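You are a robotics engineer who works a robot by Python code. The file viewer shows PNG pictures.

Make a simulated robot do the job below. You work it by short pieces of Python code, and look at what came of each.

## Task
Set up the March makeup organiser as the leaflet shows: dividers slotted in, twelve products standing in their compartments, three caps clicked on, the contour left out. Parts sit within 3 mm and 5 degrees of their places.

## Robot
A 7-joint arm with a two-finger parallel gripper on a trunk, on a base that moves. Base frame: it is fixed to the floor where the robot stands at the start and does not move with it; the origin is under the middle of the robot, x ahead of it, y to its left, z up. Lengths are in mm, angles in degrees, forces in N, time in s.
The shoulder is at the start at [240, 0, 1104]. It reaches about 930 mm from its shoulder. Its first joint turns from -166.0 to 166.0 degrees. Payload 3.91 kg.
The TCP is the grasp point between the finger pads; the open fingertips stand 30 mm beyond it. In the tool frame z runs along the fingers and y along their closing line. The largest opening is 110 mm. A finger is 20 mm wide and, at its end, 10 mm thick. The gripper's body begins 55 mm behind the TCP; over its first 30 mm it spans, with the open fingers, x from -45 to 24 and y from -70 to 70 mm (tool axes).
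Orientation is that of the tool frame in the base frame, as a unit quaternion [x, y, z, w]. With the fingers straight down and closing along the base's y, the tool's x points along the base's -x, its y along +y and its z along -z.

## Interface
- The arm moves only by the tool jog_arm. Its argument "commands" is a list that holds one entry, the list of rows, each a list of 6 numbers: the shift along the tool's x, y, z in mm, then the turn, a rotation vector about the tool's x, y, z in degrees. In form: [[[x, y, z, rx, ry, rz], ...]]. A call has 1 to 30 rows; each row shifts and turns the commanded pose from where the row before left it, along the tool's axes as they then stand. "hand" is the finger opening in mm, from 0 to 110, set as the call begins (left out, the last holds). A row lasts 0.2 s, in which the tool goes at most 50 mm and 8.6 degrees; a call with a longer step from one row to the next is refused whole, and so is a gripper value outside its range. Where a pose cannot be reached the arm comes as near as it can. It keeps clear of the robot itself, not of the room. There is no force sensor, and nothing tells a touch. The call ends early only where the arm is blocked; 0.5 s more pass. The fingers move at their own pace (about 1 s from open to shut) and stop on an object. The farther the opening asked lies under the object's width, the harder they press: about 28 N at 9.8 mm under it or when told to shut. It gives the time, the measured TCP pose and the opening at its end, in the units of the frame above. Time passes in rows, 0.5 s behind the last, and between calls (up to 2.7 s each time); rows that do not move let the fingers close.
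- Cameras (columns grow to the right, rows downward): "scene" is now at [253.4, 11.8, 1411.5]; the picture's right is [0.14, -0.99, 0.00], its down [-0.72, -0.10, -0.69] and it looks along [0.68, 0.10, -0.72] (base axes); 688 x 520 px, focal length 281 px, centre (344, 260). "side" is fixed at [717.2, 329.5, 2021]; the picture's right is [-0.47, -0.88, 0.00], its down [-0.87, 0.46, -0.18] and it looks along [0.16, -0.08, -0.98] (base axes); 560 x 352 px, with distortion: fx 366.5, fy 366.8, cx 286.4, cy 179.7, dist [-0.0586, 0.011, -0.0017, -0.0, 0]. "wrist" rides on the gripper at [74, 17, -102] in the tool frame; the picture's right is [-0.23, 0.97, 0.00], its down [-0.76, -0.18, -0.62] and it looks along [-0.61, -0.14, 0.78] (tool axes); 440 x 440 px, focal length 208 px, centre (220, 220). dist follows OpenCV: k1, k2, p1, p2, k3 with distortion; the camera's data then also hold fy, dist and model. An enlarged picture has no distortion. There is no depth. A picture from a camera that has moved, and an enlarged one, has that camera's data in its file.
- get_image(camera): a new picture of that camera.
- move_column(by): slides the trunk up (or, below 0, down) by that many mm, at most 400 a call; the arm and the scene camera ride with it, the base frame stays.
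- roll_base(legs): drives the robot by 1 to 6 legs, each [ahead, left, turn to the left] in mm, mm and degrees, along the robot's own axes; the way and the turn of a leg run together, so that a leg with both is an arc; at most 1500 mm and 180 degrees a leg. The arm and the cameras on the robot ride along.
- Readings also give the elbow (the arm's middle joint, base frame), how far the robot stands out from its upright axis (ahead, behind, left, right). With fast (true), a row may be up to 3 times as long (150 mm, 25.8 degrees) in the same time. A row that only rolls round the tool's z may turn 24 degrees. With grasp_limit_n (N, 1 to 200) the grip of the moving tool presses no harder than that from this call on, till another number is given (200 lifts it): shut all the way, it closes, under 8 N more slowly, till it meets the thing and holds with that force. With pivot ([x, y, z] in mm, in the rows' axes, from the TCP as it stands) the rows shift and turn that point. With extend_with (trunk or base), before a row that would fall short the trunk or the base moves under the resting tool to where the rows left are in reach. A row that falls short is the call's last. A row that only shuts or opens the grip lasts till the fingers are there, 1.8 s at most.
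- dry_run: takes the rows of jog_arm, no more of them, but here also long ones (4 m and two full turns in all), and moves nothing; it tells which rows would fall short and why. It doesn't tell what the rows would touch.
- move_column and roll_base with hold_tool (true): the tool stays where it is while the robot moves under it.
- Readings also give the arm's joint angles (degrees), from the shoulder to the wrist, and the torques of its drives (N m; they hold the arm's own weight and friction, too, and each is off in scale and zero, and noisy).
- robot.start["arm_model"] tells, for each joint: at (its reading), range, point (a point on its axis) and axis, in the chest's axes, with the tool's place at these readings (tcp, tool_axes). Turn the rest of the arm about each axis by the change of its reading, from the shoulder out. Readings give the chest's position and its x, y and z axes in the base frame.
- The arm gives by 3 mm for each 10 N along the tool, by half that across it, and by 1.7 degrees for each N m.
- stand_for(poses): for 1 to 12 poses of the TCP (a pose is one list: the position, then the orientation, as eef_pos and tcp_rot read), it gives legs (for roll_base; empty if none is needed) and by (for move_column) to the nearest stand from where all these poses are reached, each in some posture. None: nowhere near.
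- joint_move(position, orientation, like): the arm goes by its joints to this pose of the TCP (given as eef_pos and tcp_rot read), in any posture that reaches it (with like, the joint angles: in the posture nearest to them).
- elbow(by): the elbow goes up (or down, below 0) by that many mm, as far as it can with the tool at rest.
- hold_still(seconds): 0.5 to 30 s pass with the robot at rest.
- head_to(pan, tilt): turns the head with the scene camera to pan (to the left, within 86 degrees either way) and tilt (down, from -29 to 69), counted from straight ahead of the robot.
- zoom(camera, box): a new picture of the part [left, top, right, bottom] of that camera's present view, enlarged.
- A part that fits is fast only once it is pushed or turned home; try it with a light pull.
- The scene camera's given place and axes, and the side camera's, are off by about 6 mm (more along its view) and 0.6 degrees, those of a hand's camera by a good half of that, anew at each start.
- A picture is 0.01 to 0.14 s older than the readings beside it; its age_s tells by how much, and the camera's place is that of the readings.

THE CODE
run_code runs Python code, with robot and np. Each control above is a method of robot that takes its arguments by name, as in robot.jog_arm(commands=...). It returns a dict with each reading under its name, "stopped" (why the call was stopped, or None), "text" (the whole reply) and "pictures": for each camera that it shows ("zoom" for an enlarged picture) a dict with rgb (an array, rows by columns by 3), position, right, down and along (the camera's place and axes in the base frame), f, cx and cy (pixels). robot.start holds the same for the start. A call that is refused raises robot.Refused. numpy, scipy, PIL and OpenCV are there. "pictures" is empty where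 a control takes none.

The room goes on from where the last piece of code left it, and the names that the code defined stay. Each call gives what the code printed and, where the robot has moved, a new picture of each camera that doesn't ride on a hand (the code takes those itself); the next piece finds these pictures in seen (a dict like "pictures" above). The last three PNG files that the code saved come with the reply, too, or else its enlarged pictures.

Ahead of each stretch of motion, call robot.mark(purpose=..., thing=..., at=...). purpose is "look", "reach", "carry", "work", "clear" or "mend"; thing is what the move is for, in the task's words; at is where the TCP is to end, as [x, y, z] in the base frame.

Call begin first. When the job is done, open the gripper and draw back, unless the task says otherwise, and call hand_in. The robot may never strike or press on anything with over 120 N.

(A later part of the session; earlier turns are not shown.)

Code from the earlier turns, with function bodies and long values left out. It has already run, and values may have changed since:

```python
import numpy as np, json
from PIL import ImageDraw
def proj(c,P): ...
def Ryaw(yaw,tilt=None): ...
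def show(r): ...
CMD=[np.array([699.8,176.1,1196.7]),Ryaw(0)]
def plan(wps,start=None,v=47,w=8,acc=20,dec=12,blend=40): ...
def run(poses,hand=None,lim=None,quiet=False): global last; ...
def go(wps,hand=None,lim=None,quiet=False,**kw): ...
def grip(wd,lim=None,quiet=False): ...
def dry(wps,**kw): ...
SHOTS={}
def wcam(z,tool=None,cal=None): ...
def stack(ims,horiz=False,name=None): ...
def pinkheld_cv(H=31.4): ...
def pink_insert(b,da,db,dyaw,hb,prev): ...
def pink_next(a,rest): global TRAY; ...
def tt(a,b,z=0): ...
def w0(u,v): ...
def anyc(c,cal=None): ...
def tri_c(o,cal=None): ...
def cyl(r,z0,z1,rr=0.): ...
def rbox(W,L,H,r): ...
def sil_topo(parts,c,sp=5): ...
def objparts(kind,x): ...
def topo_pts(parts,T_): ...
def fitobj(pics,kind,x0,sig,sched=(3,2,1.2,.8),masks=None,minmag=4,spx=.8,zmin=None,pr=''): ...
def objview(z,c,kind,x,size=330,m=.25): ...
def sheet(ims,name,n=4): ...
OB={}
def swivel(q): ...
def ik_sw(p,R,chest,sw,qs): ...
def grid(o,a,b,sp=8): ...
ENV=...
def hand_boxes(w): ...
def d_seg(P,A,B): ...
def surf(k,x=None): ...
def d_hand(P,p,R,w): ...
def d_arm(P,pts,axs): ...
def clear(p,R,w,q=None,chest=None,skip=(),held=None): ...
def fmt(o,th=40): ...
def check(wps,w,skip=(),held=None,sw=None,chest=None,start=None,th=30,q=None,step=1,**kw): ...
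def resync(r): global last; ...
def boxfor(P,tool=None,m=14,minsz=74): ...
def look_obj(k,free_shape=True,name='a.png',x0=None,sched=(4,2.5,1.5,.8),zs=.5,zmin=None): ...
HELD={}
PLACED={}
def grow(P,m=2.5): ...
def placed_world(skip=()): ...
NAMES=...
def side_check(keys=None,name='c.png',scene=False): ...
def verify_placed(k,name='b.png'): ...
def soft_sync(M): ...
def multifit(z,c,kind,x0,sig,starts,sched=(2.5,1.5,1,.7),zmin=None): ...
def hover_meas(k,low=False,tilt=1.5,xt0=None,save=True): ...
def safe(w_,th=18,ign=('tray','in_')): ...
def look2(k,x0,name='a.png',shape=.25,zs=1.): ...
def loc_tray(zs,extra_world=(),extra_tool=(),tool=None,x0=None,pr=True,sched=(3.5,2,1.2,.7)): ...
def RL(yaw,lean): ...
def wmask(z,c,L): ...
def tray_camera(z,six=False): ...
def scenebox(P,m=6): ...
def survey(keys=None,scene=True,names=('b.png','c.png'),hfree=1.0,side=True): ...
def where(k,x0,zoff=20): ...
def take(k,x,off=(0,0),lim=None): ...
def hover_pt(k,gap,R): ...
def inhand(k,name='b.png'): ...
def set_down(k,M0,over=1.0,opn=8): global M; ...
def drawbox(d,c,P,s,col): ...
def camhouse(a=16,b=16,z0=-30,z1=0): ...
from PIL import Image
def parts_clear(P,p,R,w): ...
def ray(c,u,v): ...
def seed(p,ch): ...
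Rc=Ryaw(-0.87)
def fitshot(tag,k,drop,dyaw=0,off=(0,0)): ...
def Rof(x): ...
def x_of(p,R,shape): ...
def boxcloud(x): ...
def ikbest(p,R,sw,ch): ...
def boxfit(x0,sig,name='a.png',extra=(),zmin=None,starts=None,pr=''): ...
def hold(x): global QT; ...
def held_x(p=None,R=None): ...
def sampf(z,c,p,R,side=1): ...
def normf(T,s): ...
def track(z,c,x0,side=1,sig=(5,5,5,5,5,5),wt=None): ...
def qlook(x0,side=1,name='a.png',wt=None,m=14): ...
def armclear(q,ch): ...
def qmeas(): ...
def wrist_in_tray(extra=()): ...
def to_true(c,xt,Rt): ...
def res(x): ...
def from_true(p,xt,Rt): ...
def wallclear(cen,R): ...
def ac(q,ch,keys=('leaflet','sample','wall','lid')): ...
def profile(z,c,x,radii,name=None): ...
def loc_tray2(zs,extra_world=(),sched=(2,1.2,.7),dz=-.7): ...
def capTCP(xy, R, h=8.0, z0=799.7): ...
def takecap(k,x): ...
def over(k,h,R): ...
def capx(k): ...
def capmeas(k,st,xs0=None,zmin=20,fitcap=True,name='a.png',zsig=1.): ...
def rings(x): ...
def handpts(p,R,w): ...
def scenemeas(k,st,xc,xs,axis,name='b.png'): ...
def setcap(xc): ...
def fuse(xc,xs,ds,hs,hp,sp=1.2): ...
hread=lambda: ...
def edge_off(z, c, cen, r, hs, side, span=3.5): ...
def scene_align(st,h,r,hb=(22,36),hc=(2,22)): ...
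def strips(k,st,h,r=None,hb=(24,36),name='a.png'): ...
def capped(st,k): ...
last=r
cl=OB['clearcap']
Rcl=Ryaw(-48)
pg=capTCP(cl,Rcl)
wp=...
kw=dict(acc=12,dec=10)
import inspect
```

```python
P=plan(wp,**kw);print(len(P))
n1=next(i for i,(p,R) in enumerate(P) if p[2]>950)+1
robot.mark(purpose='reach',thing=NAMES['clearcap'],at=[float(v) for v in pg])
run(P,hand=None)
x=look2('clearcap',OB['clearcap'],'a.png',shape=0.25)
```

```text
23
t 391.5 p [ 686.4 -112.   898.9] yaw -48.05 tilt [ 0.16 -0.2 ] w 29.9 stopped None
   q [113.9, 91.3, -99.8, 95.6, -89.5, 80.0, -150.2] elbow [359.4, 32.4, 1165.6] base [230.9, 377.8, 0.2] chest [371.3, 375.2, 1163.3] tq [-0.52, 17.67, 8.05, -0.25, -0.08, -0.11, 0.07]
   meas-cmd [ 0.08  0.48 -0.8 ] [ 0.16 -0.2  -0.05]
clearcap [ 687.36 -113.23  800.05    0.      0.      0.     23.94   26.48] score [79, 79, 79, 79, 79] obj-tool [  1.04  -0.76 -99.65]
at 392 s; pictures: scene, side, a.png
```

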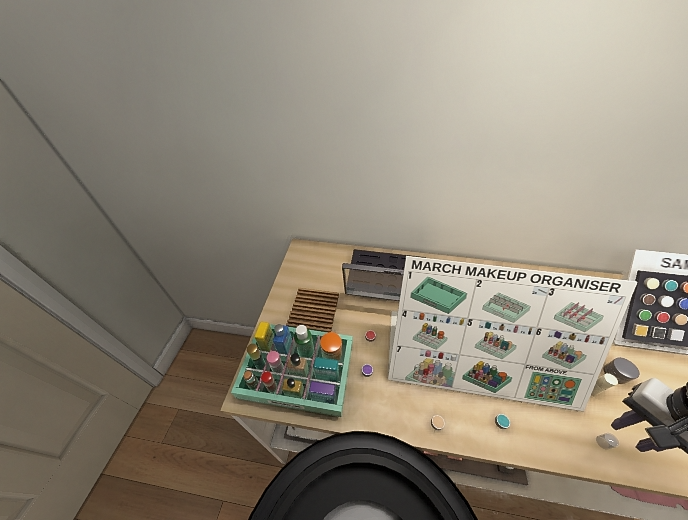

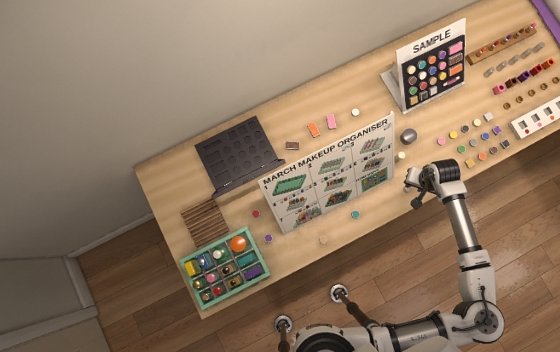

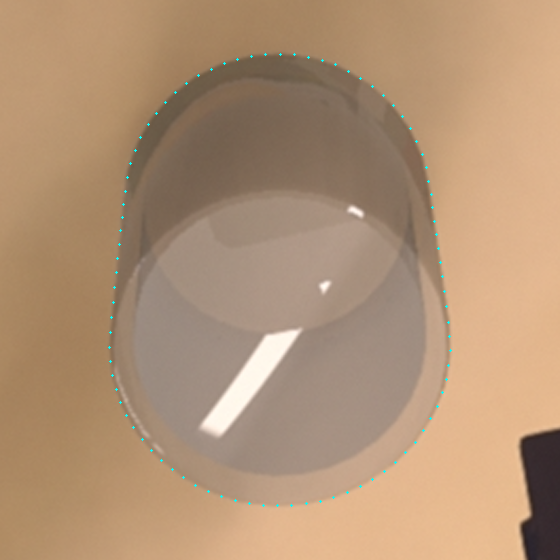

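```python
pg=capTCP(x,Rcl,z0=x[2]);print(pg)
robot.mark(purpose='reach',thing=NAMES['clearcap'],at=[float(v) for v in pg])
go([(pg,Rcl)],hand=38,acc=12,dec=8)
x=look2('clearcap',x,'a.png',shape=0)
```

```text
[ 687.36 -113.23  838.05]
t 393.0 p [ 686.6 -113.1  838.4] yaw -48.05 tilt [ 0.16 -0.2 ] w 37.9 stopped None
   q [112.5, 86.9, -104.6, 92.9, -93.7, 75.5, -150.5] elbow [363.9, 29.0, 1133.7] base [231.0, 377.8, 0.2] chest [371.3, 375.2, 1163.3] tq [-0.37, 17.11, 7.67, -0.43, -0.06, -0.12, -0.04]
   meas-cmd [-0.76  0.13  0.35] [ 0.16 -0.2  -0.05]
clearcap [ 686.85 -112.76  798.61    0.      0.      0.     23.94   26.48] score [67, 67, 67, 67, 67] obj-tool [ -0.51   0.47 -39.44]
at 393 s; pictures: scene, side, a.png
```

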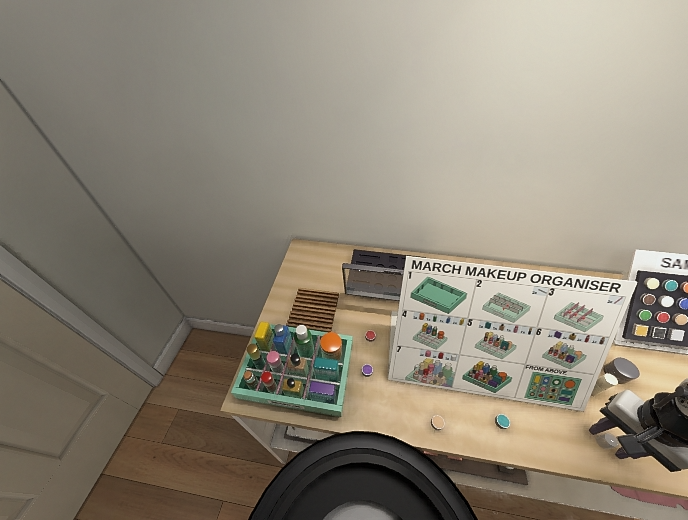

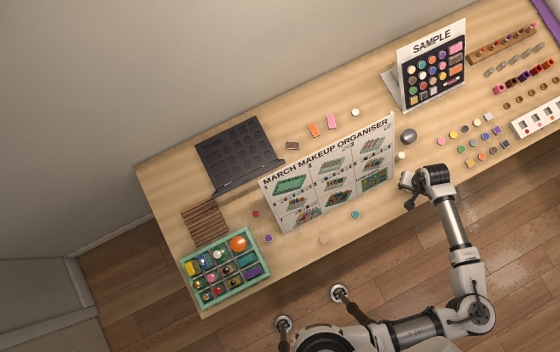

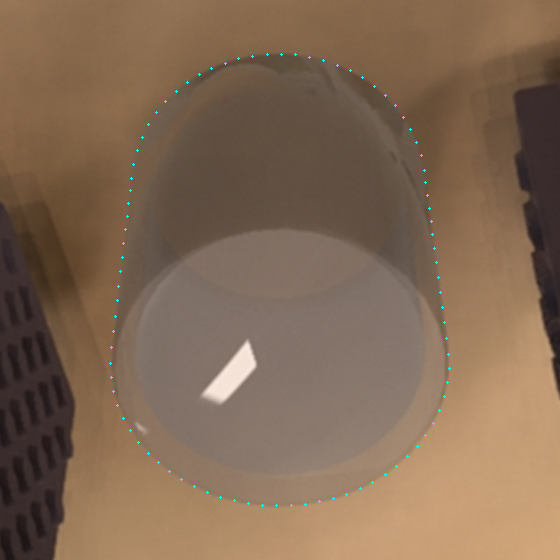

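```python
OB['clearcap'][6:8]=[23.95,26.6]
grip(0,quiet=True);show(last);y=look2('clearcap',x,'a.png',shape=0,zs=.7)
k='clearcap'
HELD.clear();HELD.update(k=k,off=CMD[1].T@(y[:3]-CMD[0]),axis=CMD[1].T@np.array([0,0,1.]),cloud=(surf(k,y)-CMD[0])@CMD[1],w=last['gripper_width'],zread=last['eef_pos'][2]-799.7)
ENV.pop(k,None);print({a:b for a,b in HELD.items() if a!='cloud'},'drop by camera %.2f'%(CMD[0][2]-y[2]))
print(PLACED['brown'], over('brown',71,Rc))
```

```text
t 393.8 p [ 686.6 -113.1  838.2] yaw -48.05 tilt [ 0.01 -0.26] w 23.0 stopped None
   q [112.5, 86.9, -104.6, 92.9, -93.8, 75.5, -150.5] elbow [363.9, 29.0, 1133.7] base [231.0, 377.8, 0.2] chest [371.4, 375.2, 1163.3] tq [-0.31, 18.14, 8.27, -0.45, 0.05, -0.04, 0.01]
clearcap [ 686.74 -112.57  799.7     0.      0.      0.     23.94   26.48] score [29, 29, 29, 29, 29] obj-tool [ -0.62   0.67 -38.35]
{'k': 'clearcap', 'off': array([ 0.91, -0.02, 38.35]), 'axis': array([ 0.,  0., -1.]), 'w': 23.0, 'zread': 38.5} drop by camera 38.35
[692.86 626.9  807.3   -0.87   0.     0.    23.76  39.    19.81  52.67  16.94  61.25] [693.77 626.9  916.65]
at 394 s; pictures: scene, side, a.png
```

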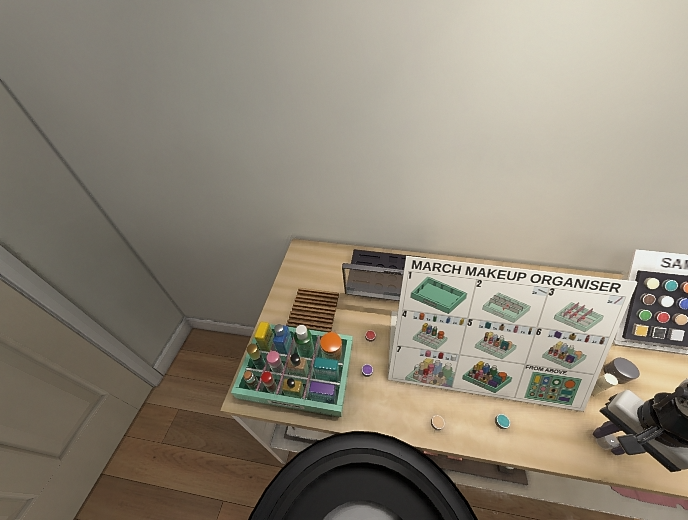

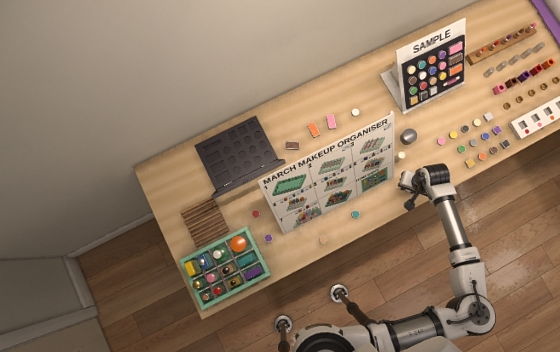

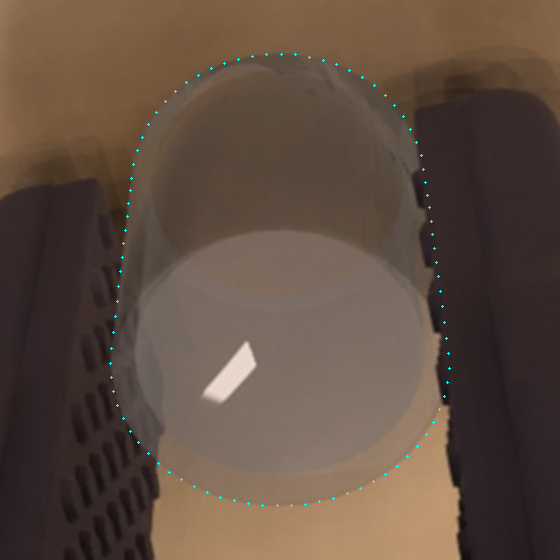

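```python
ph=over('brown',71,Rc)+[1.8,.3,0]
wp=[(CMD[0]+[0,8,75],Rcl,40),([700,-60,975],Ryaw(-46),55),([775,260,1015],Ryaw(-30),70),([775,470,1015],Ryaw(-14),60),(np.r_[ph[:2],1000],Rc,40),(ph,Rc)]
kw=dict(acc=12,dec=8)
check(wp,23,held=HELD['cloud'],**kw)
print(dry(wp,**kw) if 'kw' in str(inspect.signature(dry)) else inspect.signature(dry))
# final pose clearance, at seated height and opened 31
ps=over('brown',39.5,Rc)
print(fmt(clear(ps,Rc,31,np.array(last['joint angles']),np.array(last['chest position']),(),None),30))
```

```text
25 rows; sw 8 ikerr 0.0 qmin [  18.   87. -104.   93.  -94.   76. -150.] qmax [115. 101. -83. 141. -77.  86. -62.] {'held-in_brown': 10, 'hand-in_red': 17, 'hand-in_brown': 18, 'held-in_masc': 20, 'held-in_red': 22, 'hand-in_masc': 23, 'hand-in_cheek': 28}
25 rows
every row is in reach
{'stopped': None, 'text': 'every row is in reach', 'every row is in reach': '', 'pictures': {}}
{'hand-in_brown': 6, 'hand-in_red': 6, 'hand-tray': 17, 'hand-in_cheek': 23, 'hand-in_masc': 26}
at 394 s; pictures: scene, side
```

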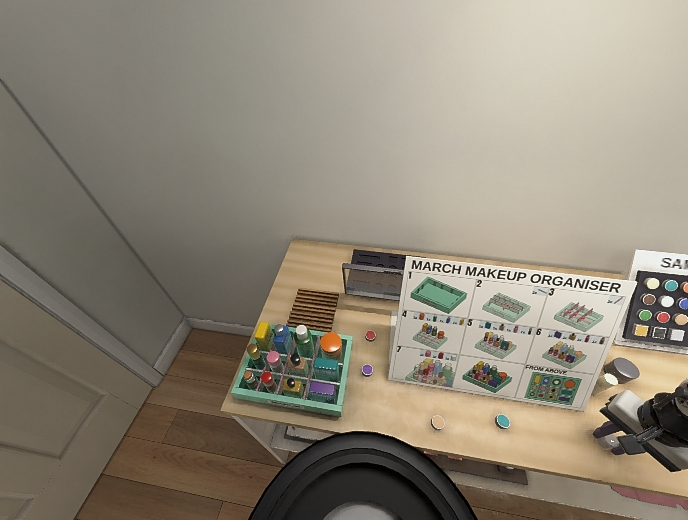

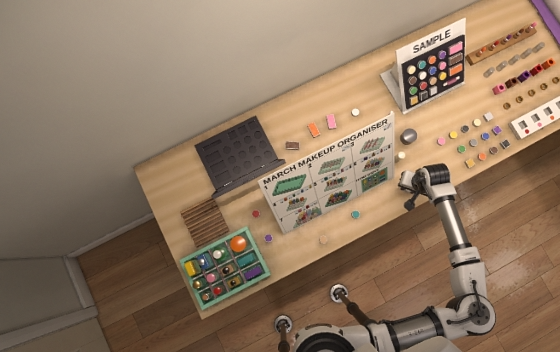

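```python
robot.mark(purpose='carry',thing=NAMES['clearcap'],at=[float(v) for v in over('brown',50,Rc)])
go(wp,**kw)
xc,xs=capmeas('clearcap','brown',name='b.png')
print('hread',hread())
E,z=strips('clearcap','brown',hread())
```

```text
t 399.1 p [695.5 627.1 916.8] yaw -1.03 tilt [0.   0.11] w 23.0 stopped None
   q [16.9, 102.8, -103.5, 135.2, -90.2, 71.4, -62.0] elbow [820.9, 308.7, 1234.9] base [231.0, 377.8, 0.2] chest [371.6, 374.7, 1165.1] tq [-0.09, 12.91, 6.49, -0.38, 0.01, -0.15, 0.09]
   meas-cmd [-0.07 -0.1   0.15] [ 0.    0.11 -0.16]
cap delta [ 0.11 -0.01 -0.11  0.    0.06 -0.18] [29, 27, 25]
stick [693.8  626.56 806.84] vs expected [ 0.48 -0.42  0.26] [35, 35, 35, 34, 34]
stick - cap (xy) [-0.98 -0.63] cap rim above stick foot 71.35 width 23.0
hread 70.99999999999989
scene n [ 0.74 -0.67] body [(-0.25, 101), (0.25, 205)] cap [(1.25, 16), (1.65, 18), (2.2, 17)]
scene n [-0.79  0.61] body [(-0.45, 83), (0.05, 211)] cap [(-0.65, 44), (1.3, 16), (2.1, 15)]
wrist n [-0.38 -0.92] body [(-0.15, 122), (0.75, 74), (1.2, 77)] cap [(0.45, 67), (1.8, 75), (1.95, 75)]
wrist n [0.07 1.  ] body [(-1.15, 102), (-0.6, 85)] cap [(-2.15, 58), (-0.95, 144)]
at 399 s; pictures: scene, side, b.png, a.png
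```

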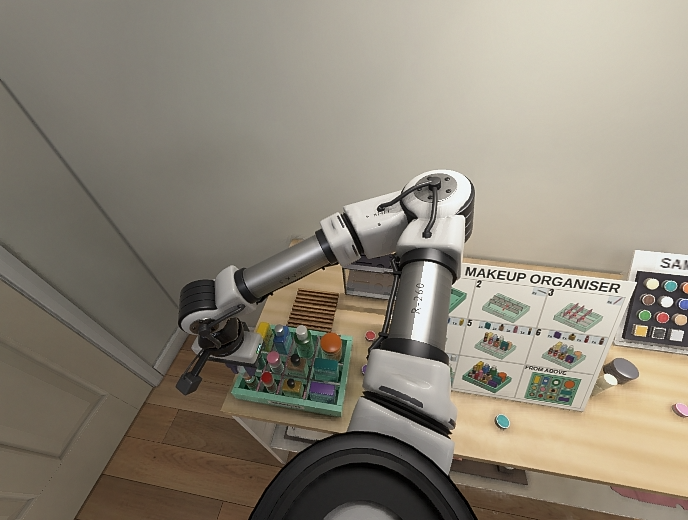

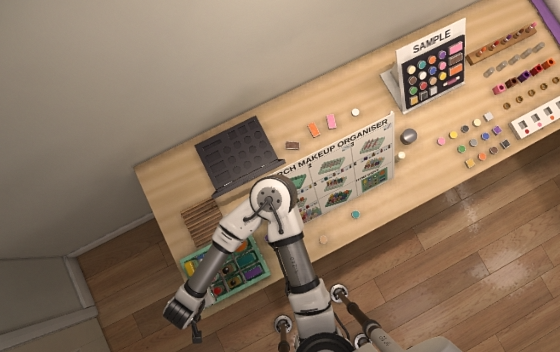

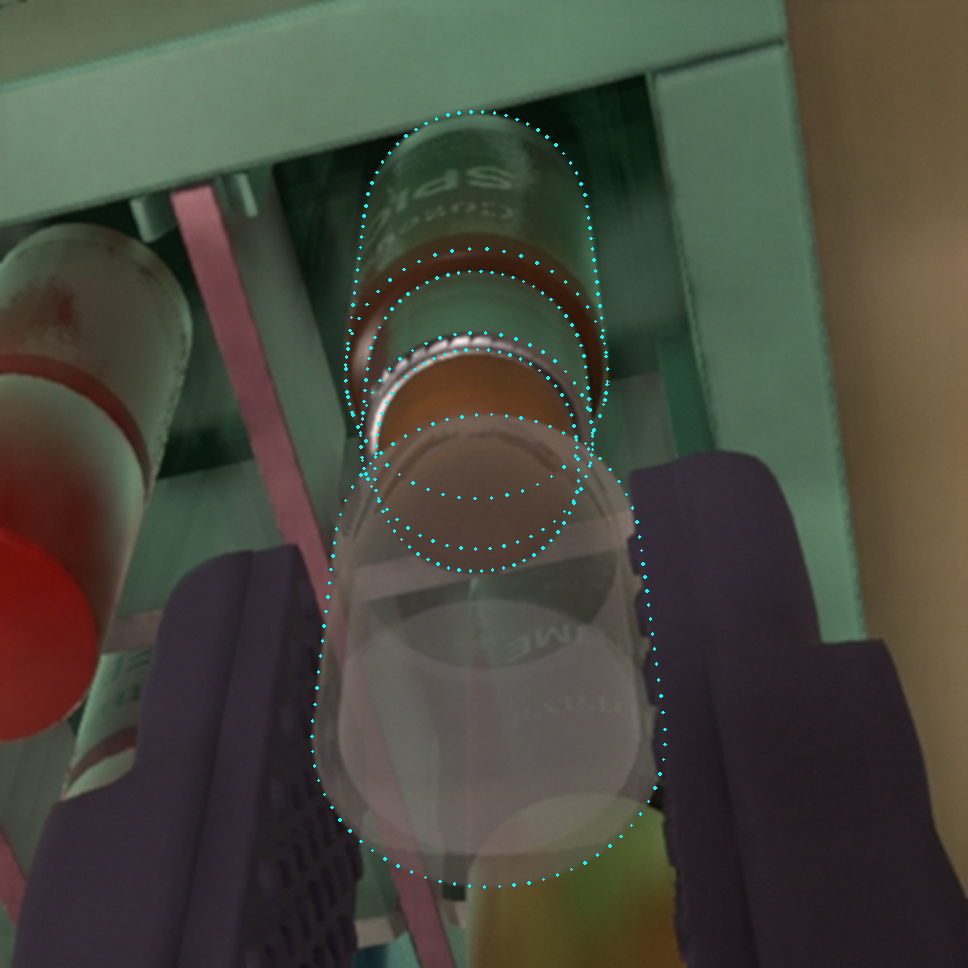

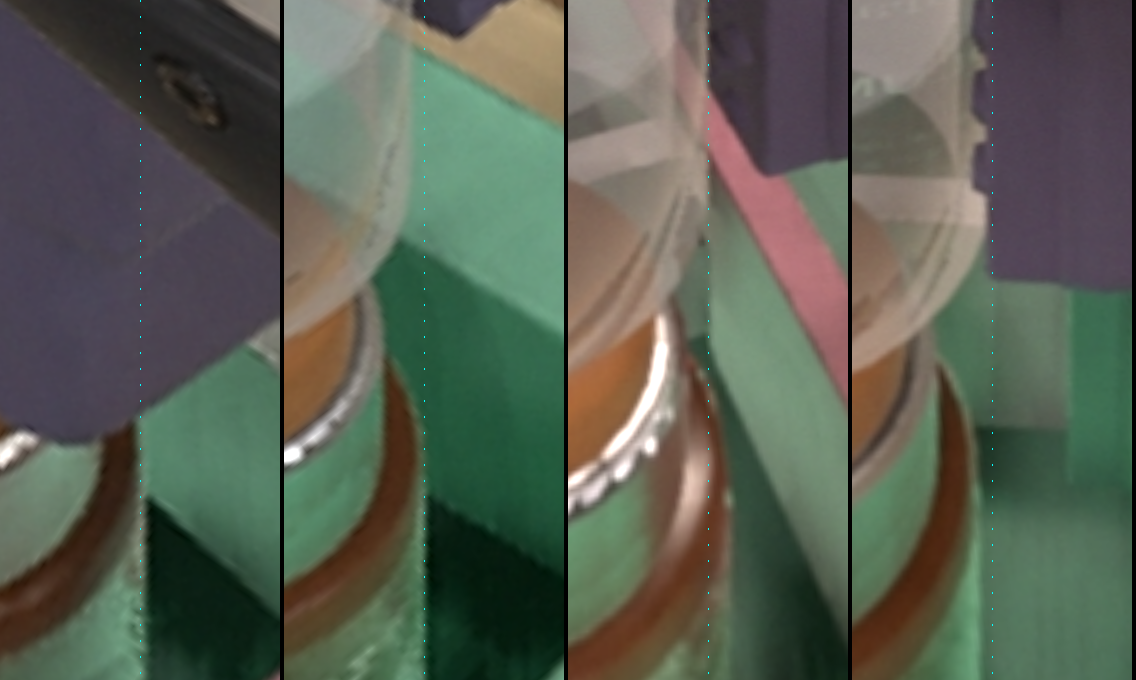

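```python
setcap(xc)
go([(CMD[0]+[-0.9,-0.2,-15.5],Rc)],acc=6,dec=4)
print('hread',hread())
xc,xs=capmeas('clearcap','brown',name='b.png',fitcap=False)
E,z=strips('clearcap','brown',hread())
```

```text
t 400.2 p [693.6 627.  901. ] yaw -1.03 tilt [0.   0.11] w 23.0 stopped None
   q [16.1, 101.6, -106.0, 135.1, -92.9, 70.5, -61.0] elbow [821.4, 313.0, 1226.8] base [231.0, 377.8, 0.2] chest [371.6, 374.6, 1165.2] tq [0.37, 12.58, 6.54, -0.53, 0.0, -0.1, -0.06]
   meas-cmd [-1.07 -0.   -0.15] [ 0.    0.11 -0.16]
hread 55.19999999999993
stick [692.27 627.45 805.95] vs expected [-1.84  0.54 -0.87] [15, 15, 7, 7, 7]
stick - cap (xy) [-1.6   0.46] cap rim above stick foot 56.74 width 23.0
scene n [ 0.74 -0.67] body [(1.05, 9), (1.55, 10), (2.1, 10)] cap [(1.2, 35), (1.45, 38), (2.25, 31)]
scene n [-0.79  0.61] body [(-0.4, 87), (0.1, 227)] cap [(-0.95, 42), (0.8, 128)]
wrist n [-0.38 -0.92] body [(-0.7, 69), (-0.2, 95), (2.05, 30)] cap [(-2.25, 39), (-0.0, 93), (1.8, 47)]
wrist n [0.07 1.  ] body [(-0.35, 101), (0.15, 128)] cap [(-2.1, 50), (-0.95, 164)]
at 400 s; pictures: scene, side, b.png, a.png
```

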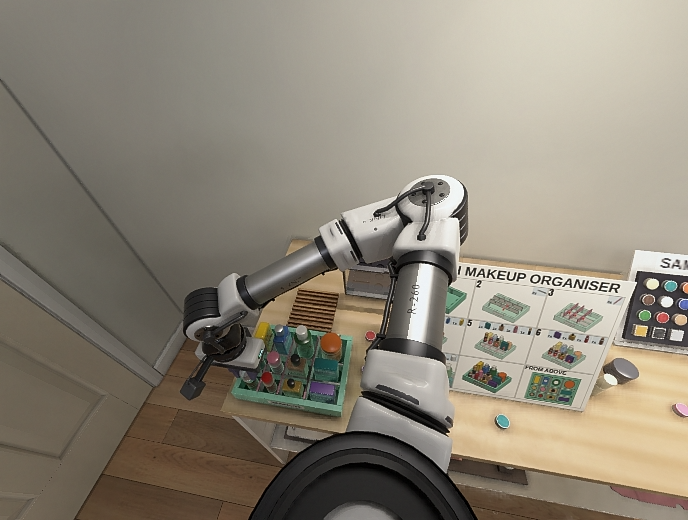

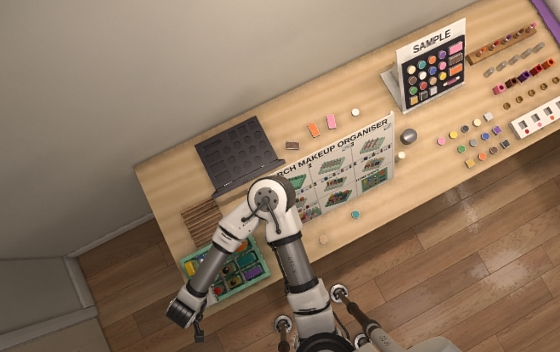

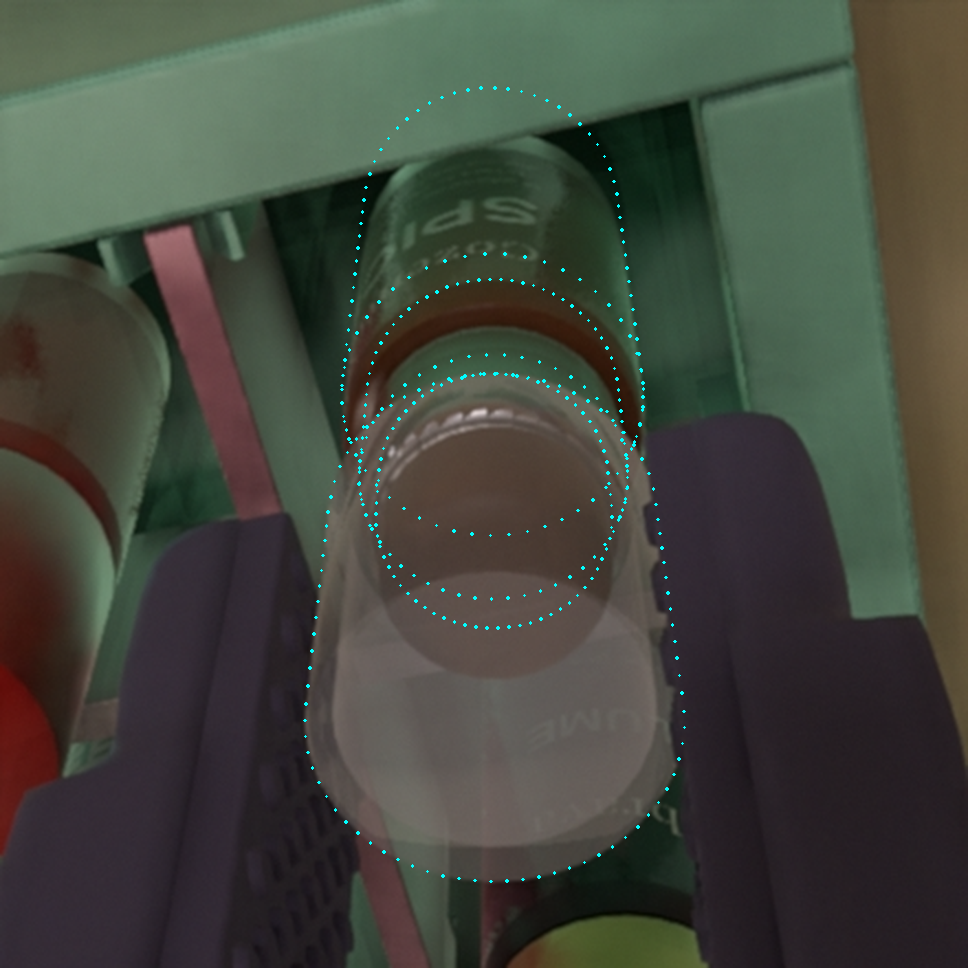

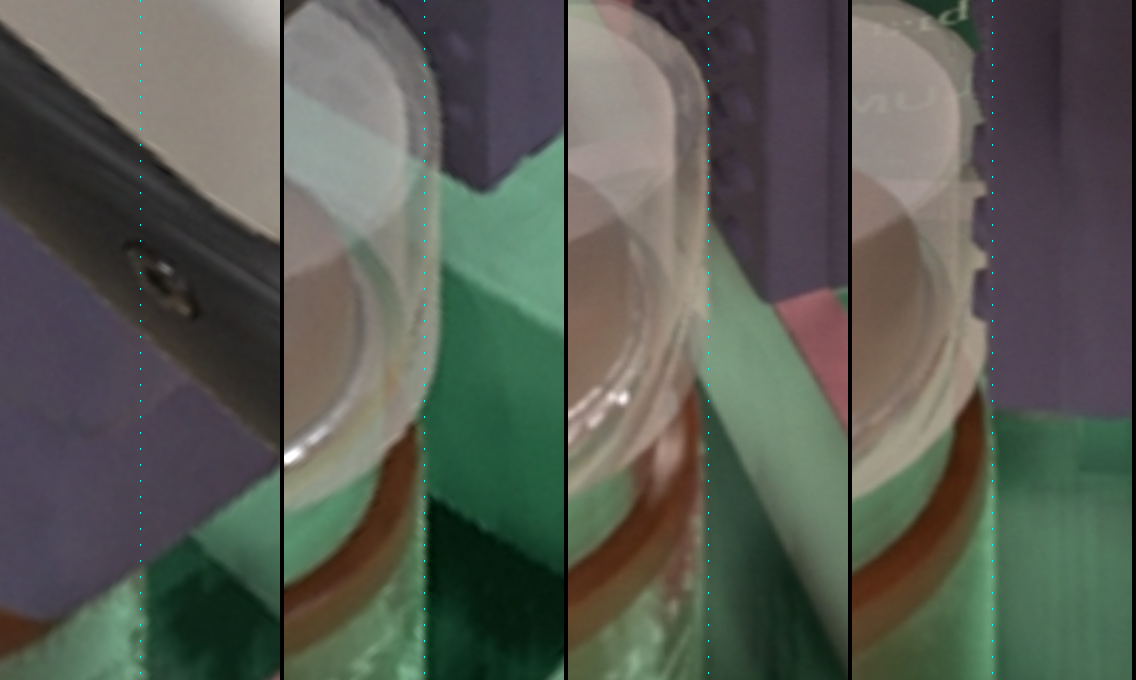

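```python
xs0=PLACED['brown'].copy();xs0[:3]=[694.7,627.1,806.84+0.3]
xc,xs=capmeas('clearcap','brown',xs0=xs0,name='b.png',fitcap=False,zsig=0.05,zmin=12)
print(capx('clearcap'))
```

```text
stick [693.81 627.22 807.14] vs expected [-0.89  0.12  0.  ] [20, 12, 12, 11, 11]
stick - cap (xy) [-0.06  0.24] cap rim above stick foot 55.55 width 23.0
[693.87 626.99 862.69   0.    -0.     0.    23.95  26.6 ]
at 400 s; pictures: b.png
```

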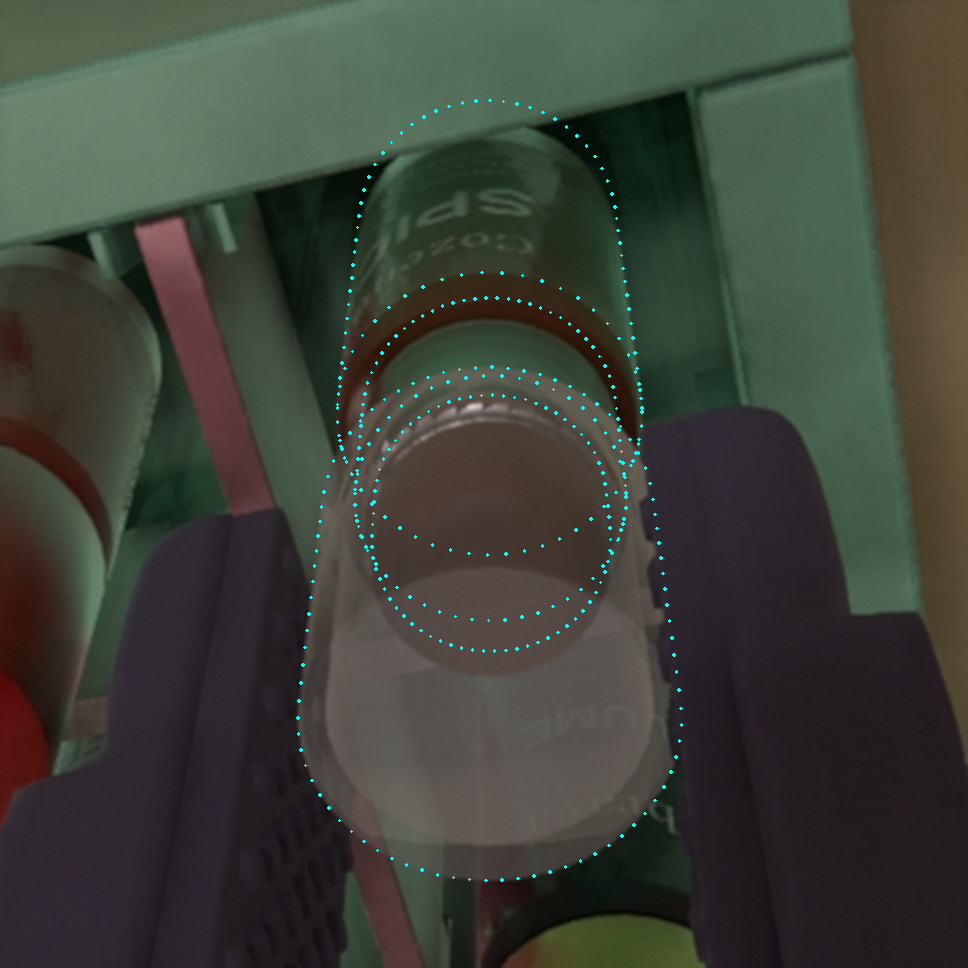

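```python
import cv2
def rectz(z,c,cen,half=20,res=0.05):
    g=np.arange(-half,half,res);X,Y=np.meshgrid(g,g)
    P=np.c_[cen[0]-Y.ravel(),cen[1]-X.ravel(),np.full(X.size,cen[2])]
    uv=proj(c,P).astype(np.float32)
    return cv2.remap(z['rgb'],uv[:,0].reshape(X.shape)-.5,uv[:,1].reshape(X.shape)-.5,cv2.INTER_CUBIC)
ims=[]
for tag in ('cap_128','cap_132'):
    z=SHOTS[tag][0];pm=z['meas'][0];c=wcam(z,(pm,z['cmd'][1]));print(tag,pm,z['cmd'][0])
    for h,rr in ((39.3,(9.9,11.9)),(52.7,(8.47,9.9))):
        cen=np.array([693.75,626.5,807.0+h]);V=rectz(z,c,cen,16,.05);I=Image.fromarray(np.clip(V*1.6,0,255).astype(np.uint8));d=ImageDraw.Draw(I)
        for r in rr:
            for t in np.linspace(0,2*np.pi,70): u,v=320+r*20*np.cos(t),320+r*20*np.sin(t);d.ellipse([u-1,v-1,u+1,v+1],fill=(0,255,255))
        ims.append(I)
W=Image.new('RGB',(1280,1280))
for i,I in enumerate(ims): W.paste(I,((i//2)*640,(i%2)*640))
W.save('a.png')
```

```text
cap_128 [695.5 627.1 916.8] [695.57 627.2  916.65]
cap_132 [693.6 627.  901. ] [694.67 627.   901.15]
at 400 s; pictures: a.png
```

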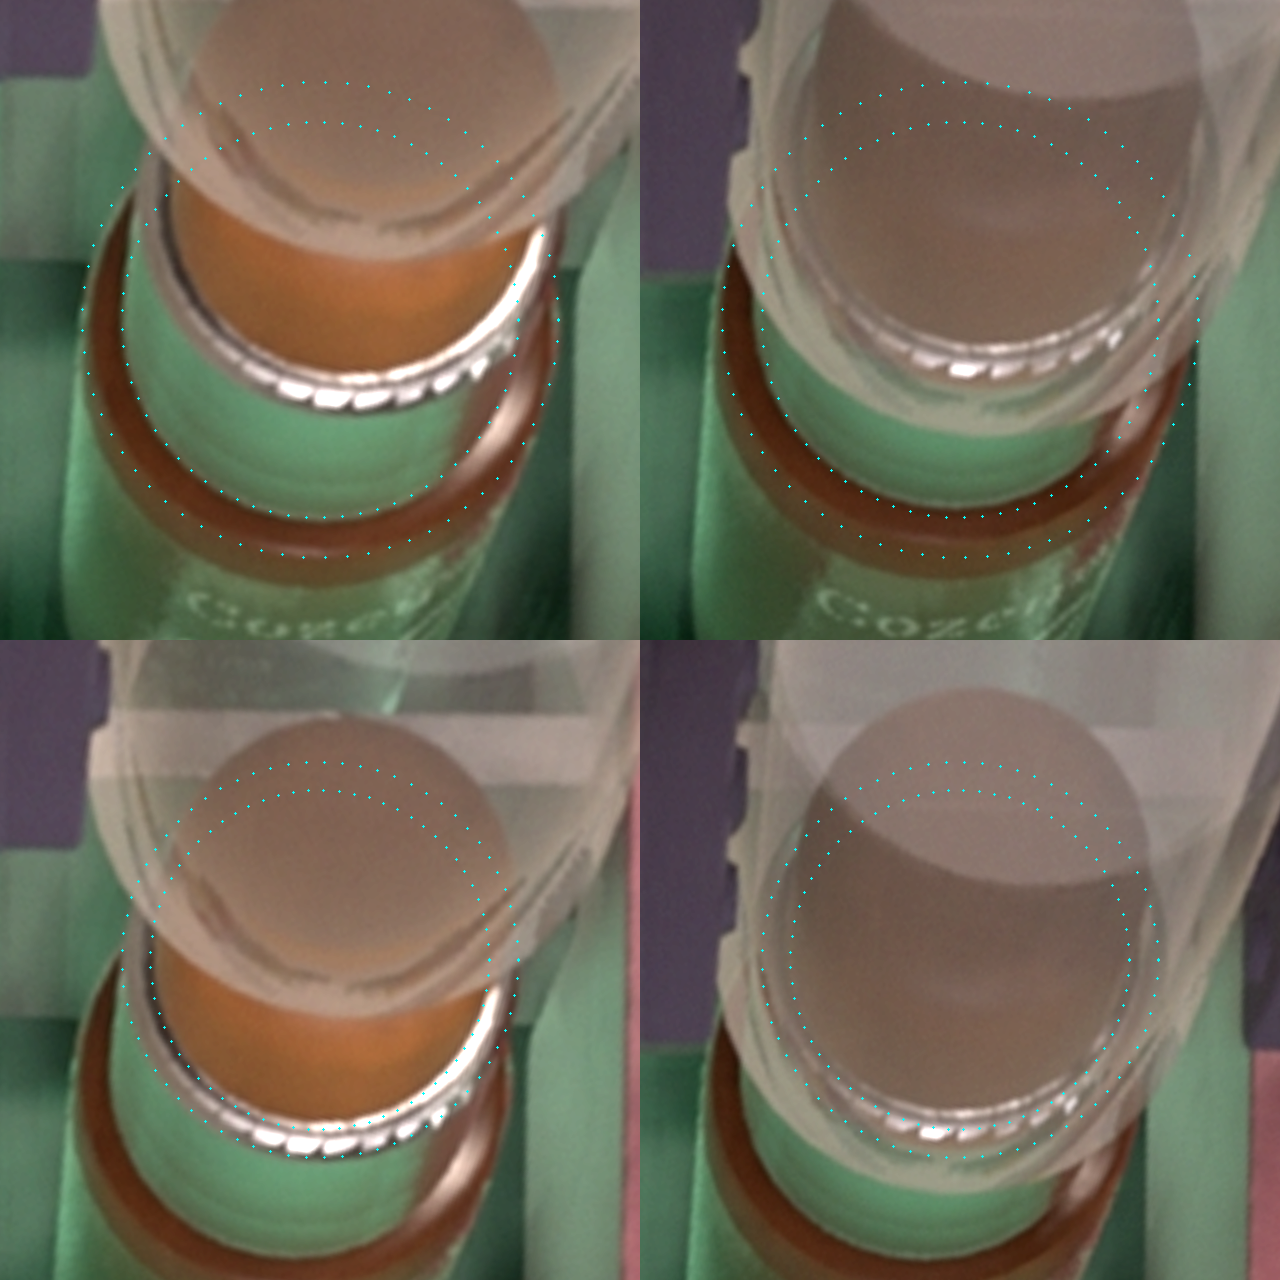

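```python
go([(CMD[0]+[1.3,0.0,-1.0],Rc)],acc=6,dec=4)
print('hread',hread())
E,z=strips('clearcap','brown',hread())
def ringview(z,st,name='b.png'):
    c=wcam(z,z['cmd']);xc=capx(HELD['k']);ims=[]
    zf=z['cmd'][0][2]-(z['meas'][0][2]-807.0)
    for h,rr in ((39.3,(9.9,11.9)),(52.7,(8.47,9.9))):
        cen=np.array([xc[0],xc[1],zf+h]);V=rectz(z,c,cen,16,.05);I=Image.fromarray(np.clip(V*1.6,0,255).astype(np.uint8));d=ImageDraw.Draw(I)
        for r in rr:
            for t in np.linspace(0,2*np.pi,70): u,v=320+r*20*np.cos(t),320+r*20*np.sin(t);d.ellipse([u-1,v-1,u+1,v+1],fill=(0,255,255))
        ims.append(I)
    stack(ims,True,name)
ringview(z,'brown')
```

```text
t 400.9 p [694.4 626.7 899.2] yaw -0.92 tilt [0.   0.11] w 23.0 stopped None
   q [16.1, 101.5, -106.2, 134.8, -93.0, 70.4, -61.3] elbow [820.8, 312.4, 1224.6] base [231.0, 377.8, 0.2] chest [371.5, 374.6, 1165.2] tq [0.32, 12.77, 6.17, -0.72, 0.09, -0.08, -0.05]
   meas-cmd [-1.57 -0.3  -0.95] [ 0.    0.11 -0.05]
hread 53.39999999999998
scene n [ 0.74 -0.67] body [(1.55, 8), (1.85, 10), (2.25, 8)] cap [(1.6, 18), (1.8, 18), (2.2, 19)]
scene n [-0.79  0.61] body [(-0.4, 79), (0.1, 216)] cap [(-0.35, 144)]
wrist n [-0.38 -0.92] body [(0.2, 91), (0.65, 94), (2.2, 35)] cap [(-0.0, 88), (1.8, 45), (2.1, 46)]
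wrist n [0.07 1.  ] body [(-2.35, 43), (-0.65, 105), (-0.15, 130)] cap [(-2.15, 53), (-0.95, 161)]
at 401 s; pictures: scene, side, a.png, b.png
```

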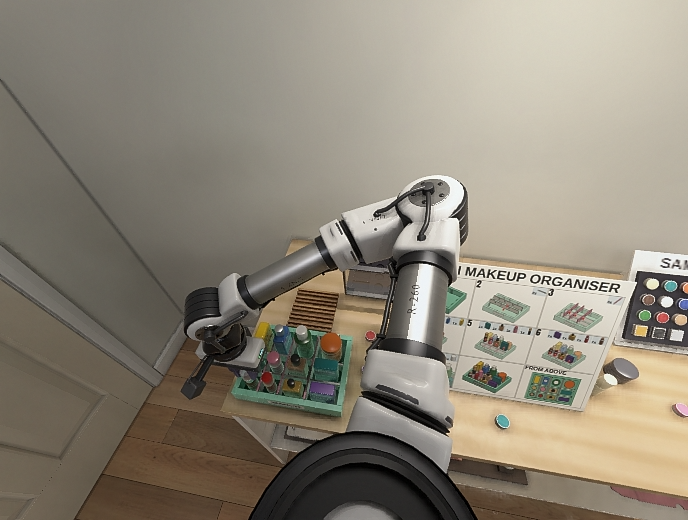

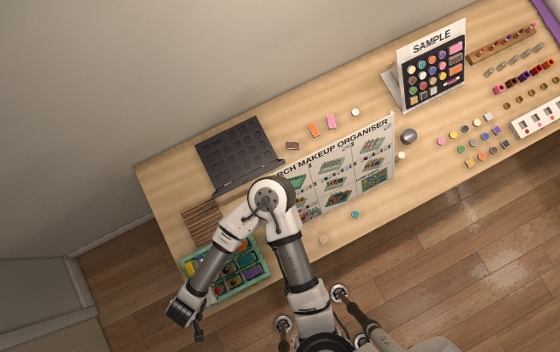

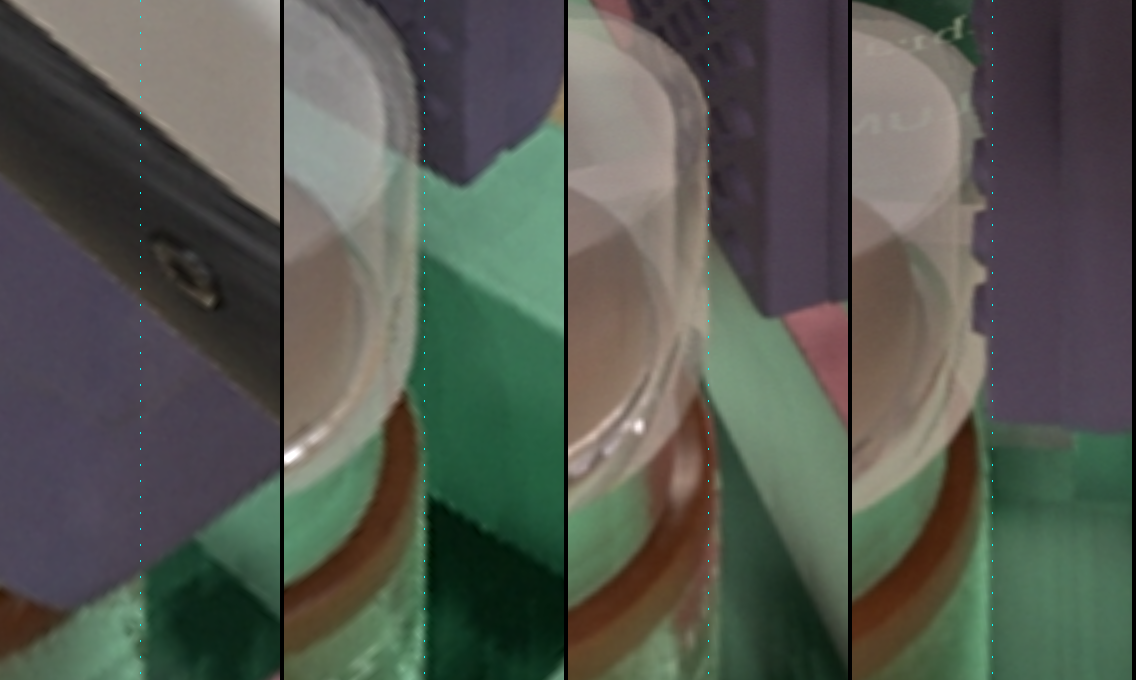

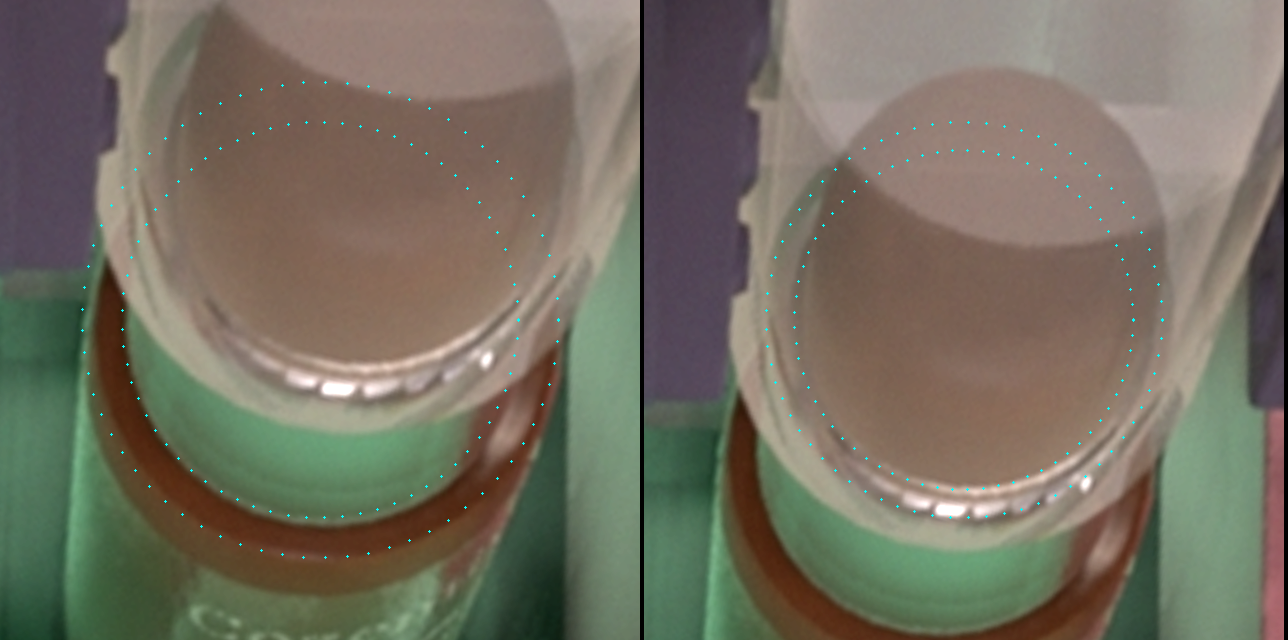

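```python
robot.mark(purpose='work',thing=NAMES['clearcap'],at=[float(v) for v in CMD[0]+[0,0,-15]])
go([(CMD[0]+[0,0,-6.5],Rc)],acc=5,dec=4)
print('hread',hread())
if hread()<49.0:
    go([(CMD[0]+[0,0,-12.5],Rc)],acc=5,dec=3)
    print('hread',hread())
E,z=strips('clearcap','brown',hread())
ringview(z,'brown')
```

```text
t 401.9 p [694.4 626.3 894.2] yaw -1.03 tilt [0.   0.11] w 23.0 stopped None
   q [16.0, 101.1, -107.0, 134.7, -93.9, 70.1, -61.1] elbow [823.3, 310.6, 1225.4] base [231.0, 377.8, 0.2] chest [371.5, 374.6, 1165.2] tq [-0.4, 12.75, 6.14, -0.53, -0.01, -0.04, 0.05]
   meas-cmd [-1.57 -0.7   0.55] [ 0.    0.11 -0.16]
hread 48.39999999999998
t 402.9 p [694.7 626.2 886.8] yaw -0.92 tilt [0.   0.11] w 23.0 stopped None
   q [15.5, 100.3, -108.3, 134.4, -95.3, 69.7, -60.7] elbow [823.1, 315.6, 1213.4] base [231.0, 377.8, 0.2] chest [371.2, 374.3, 1165.4] tq [-1.11, 10.56, 3.51, -1.22, -0.15, -0.3, -0.03]
   meas-cmd [-1.27 -0.8   5.65] [ 0.    0.11 -0.05]
hread 40.999999999999886
scene n [ 0.74 -0.67] body [(1.15, 4), (1.7, 6), (2.25, 7)] cap [(0.95, 17), (1.55, 26), (2.0, 30)]
scene n [-0.79  0.61] body [(-0.65, 70), (-0.15, 220)] cap [(-0.2, 205)]
wrist n [-0.38 -0.92] body [(0.3, 86), (1.85, 34), (2.15, 35)] cap [(-0.05, 73), (0.3, 41), (1.95, 57)]
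wrist n [0.07 1.  ] body [(-1.8, 60), (-0.5, 102), (-0.1, 65)] cap [(-0.95, 140), (-0.35, 43)]
at 403 s; pictures: scene, side, a.png, b.png
```

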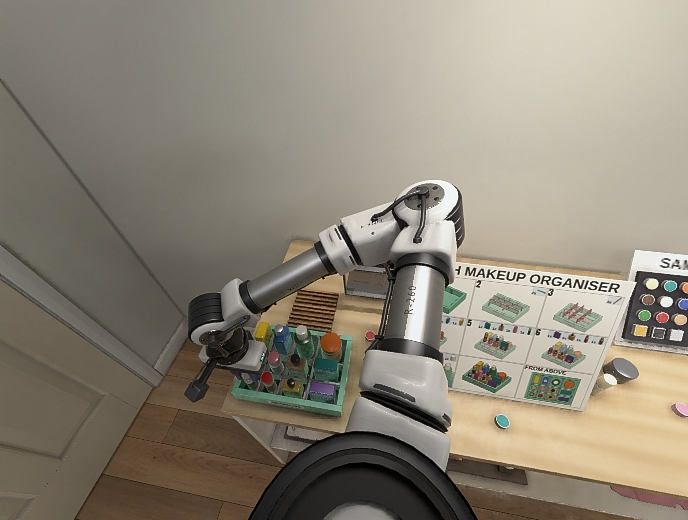

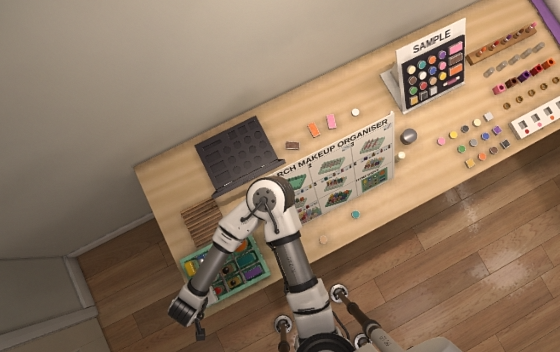

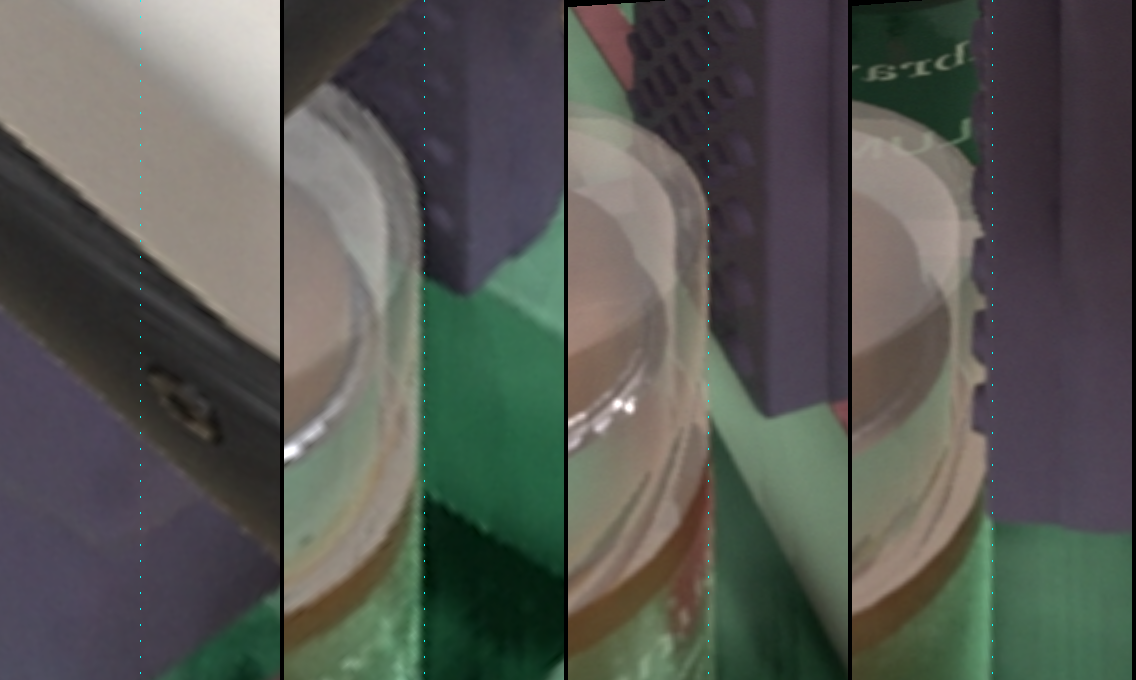

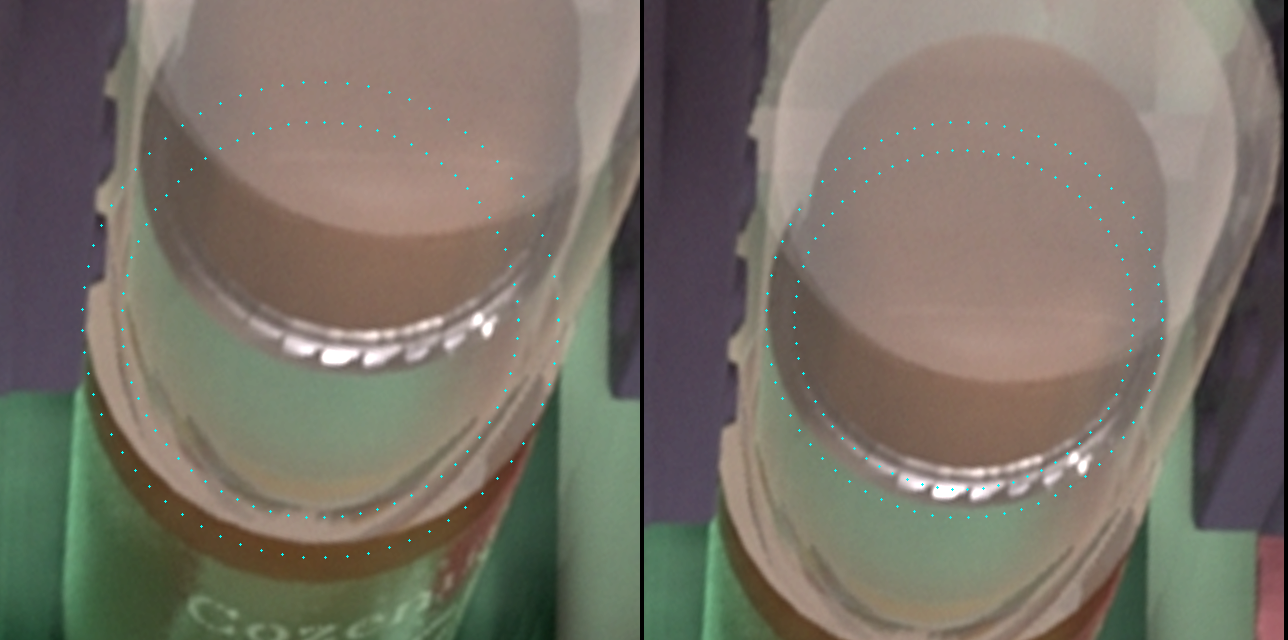

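```python
go([(CMD[0]+[0,0,11.0],Rc)],acc=5,dec=4)
print('hread',hread())
E,z=strips('clearcap','brown',hread())
ringview(z,'brown')
```

```text
t 404.0 p [694.3 627.  892.6] yaw -1.03 tilt [0.   0.11] w 23.0 stopped None
   q [15.8, 101.0, -107.2, 134.7, -94.1, 70.0, -60.9] elbow [822.8, 311.3, 1221.8] base [231.0, 377.8, 0.2] chest [371.6, 374.6, 1165.1] tq [-0.8, 13.46, 6.85, -0.81, 0.06, 0.02, 0.04]
   meas-cmd [-1.67 -0.    0.45] [ 0.    0.11 -0.16]
hread 46.799999999999955
scene n [ 0.74 -0.67] body [(1.3, 5), (1.75, 4), (2.3, 3)] cap [(1.05, 14), (1.4, 19), (2.25, 27)]
scene n [-0.79  0.61] body [(-0.2, 210)] cap [(-1.95, 61), (-0.3, 186)]
wrist n [-0.38 -0.92] body [(0.25, 126), (1.6, 43), (2.15, 38)] cap [(-0.5, 40), (-0.0, 65), (1.75, 58)]
wrist n [0.07 1.  ] body [(-1.55, 62), (-0.5, 82), (-0.0, 156)] cap [(-1.0, 147)]
at 404 s; pictures: scene, side, a.png, b.png
```

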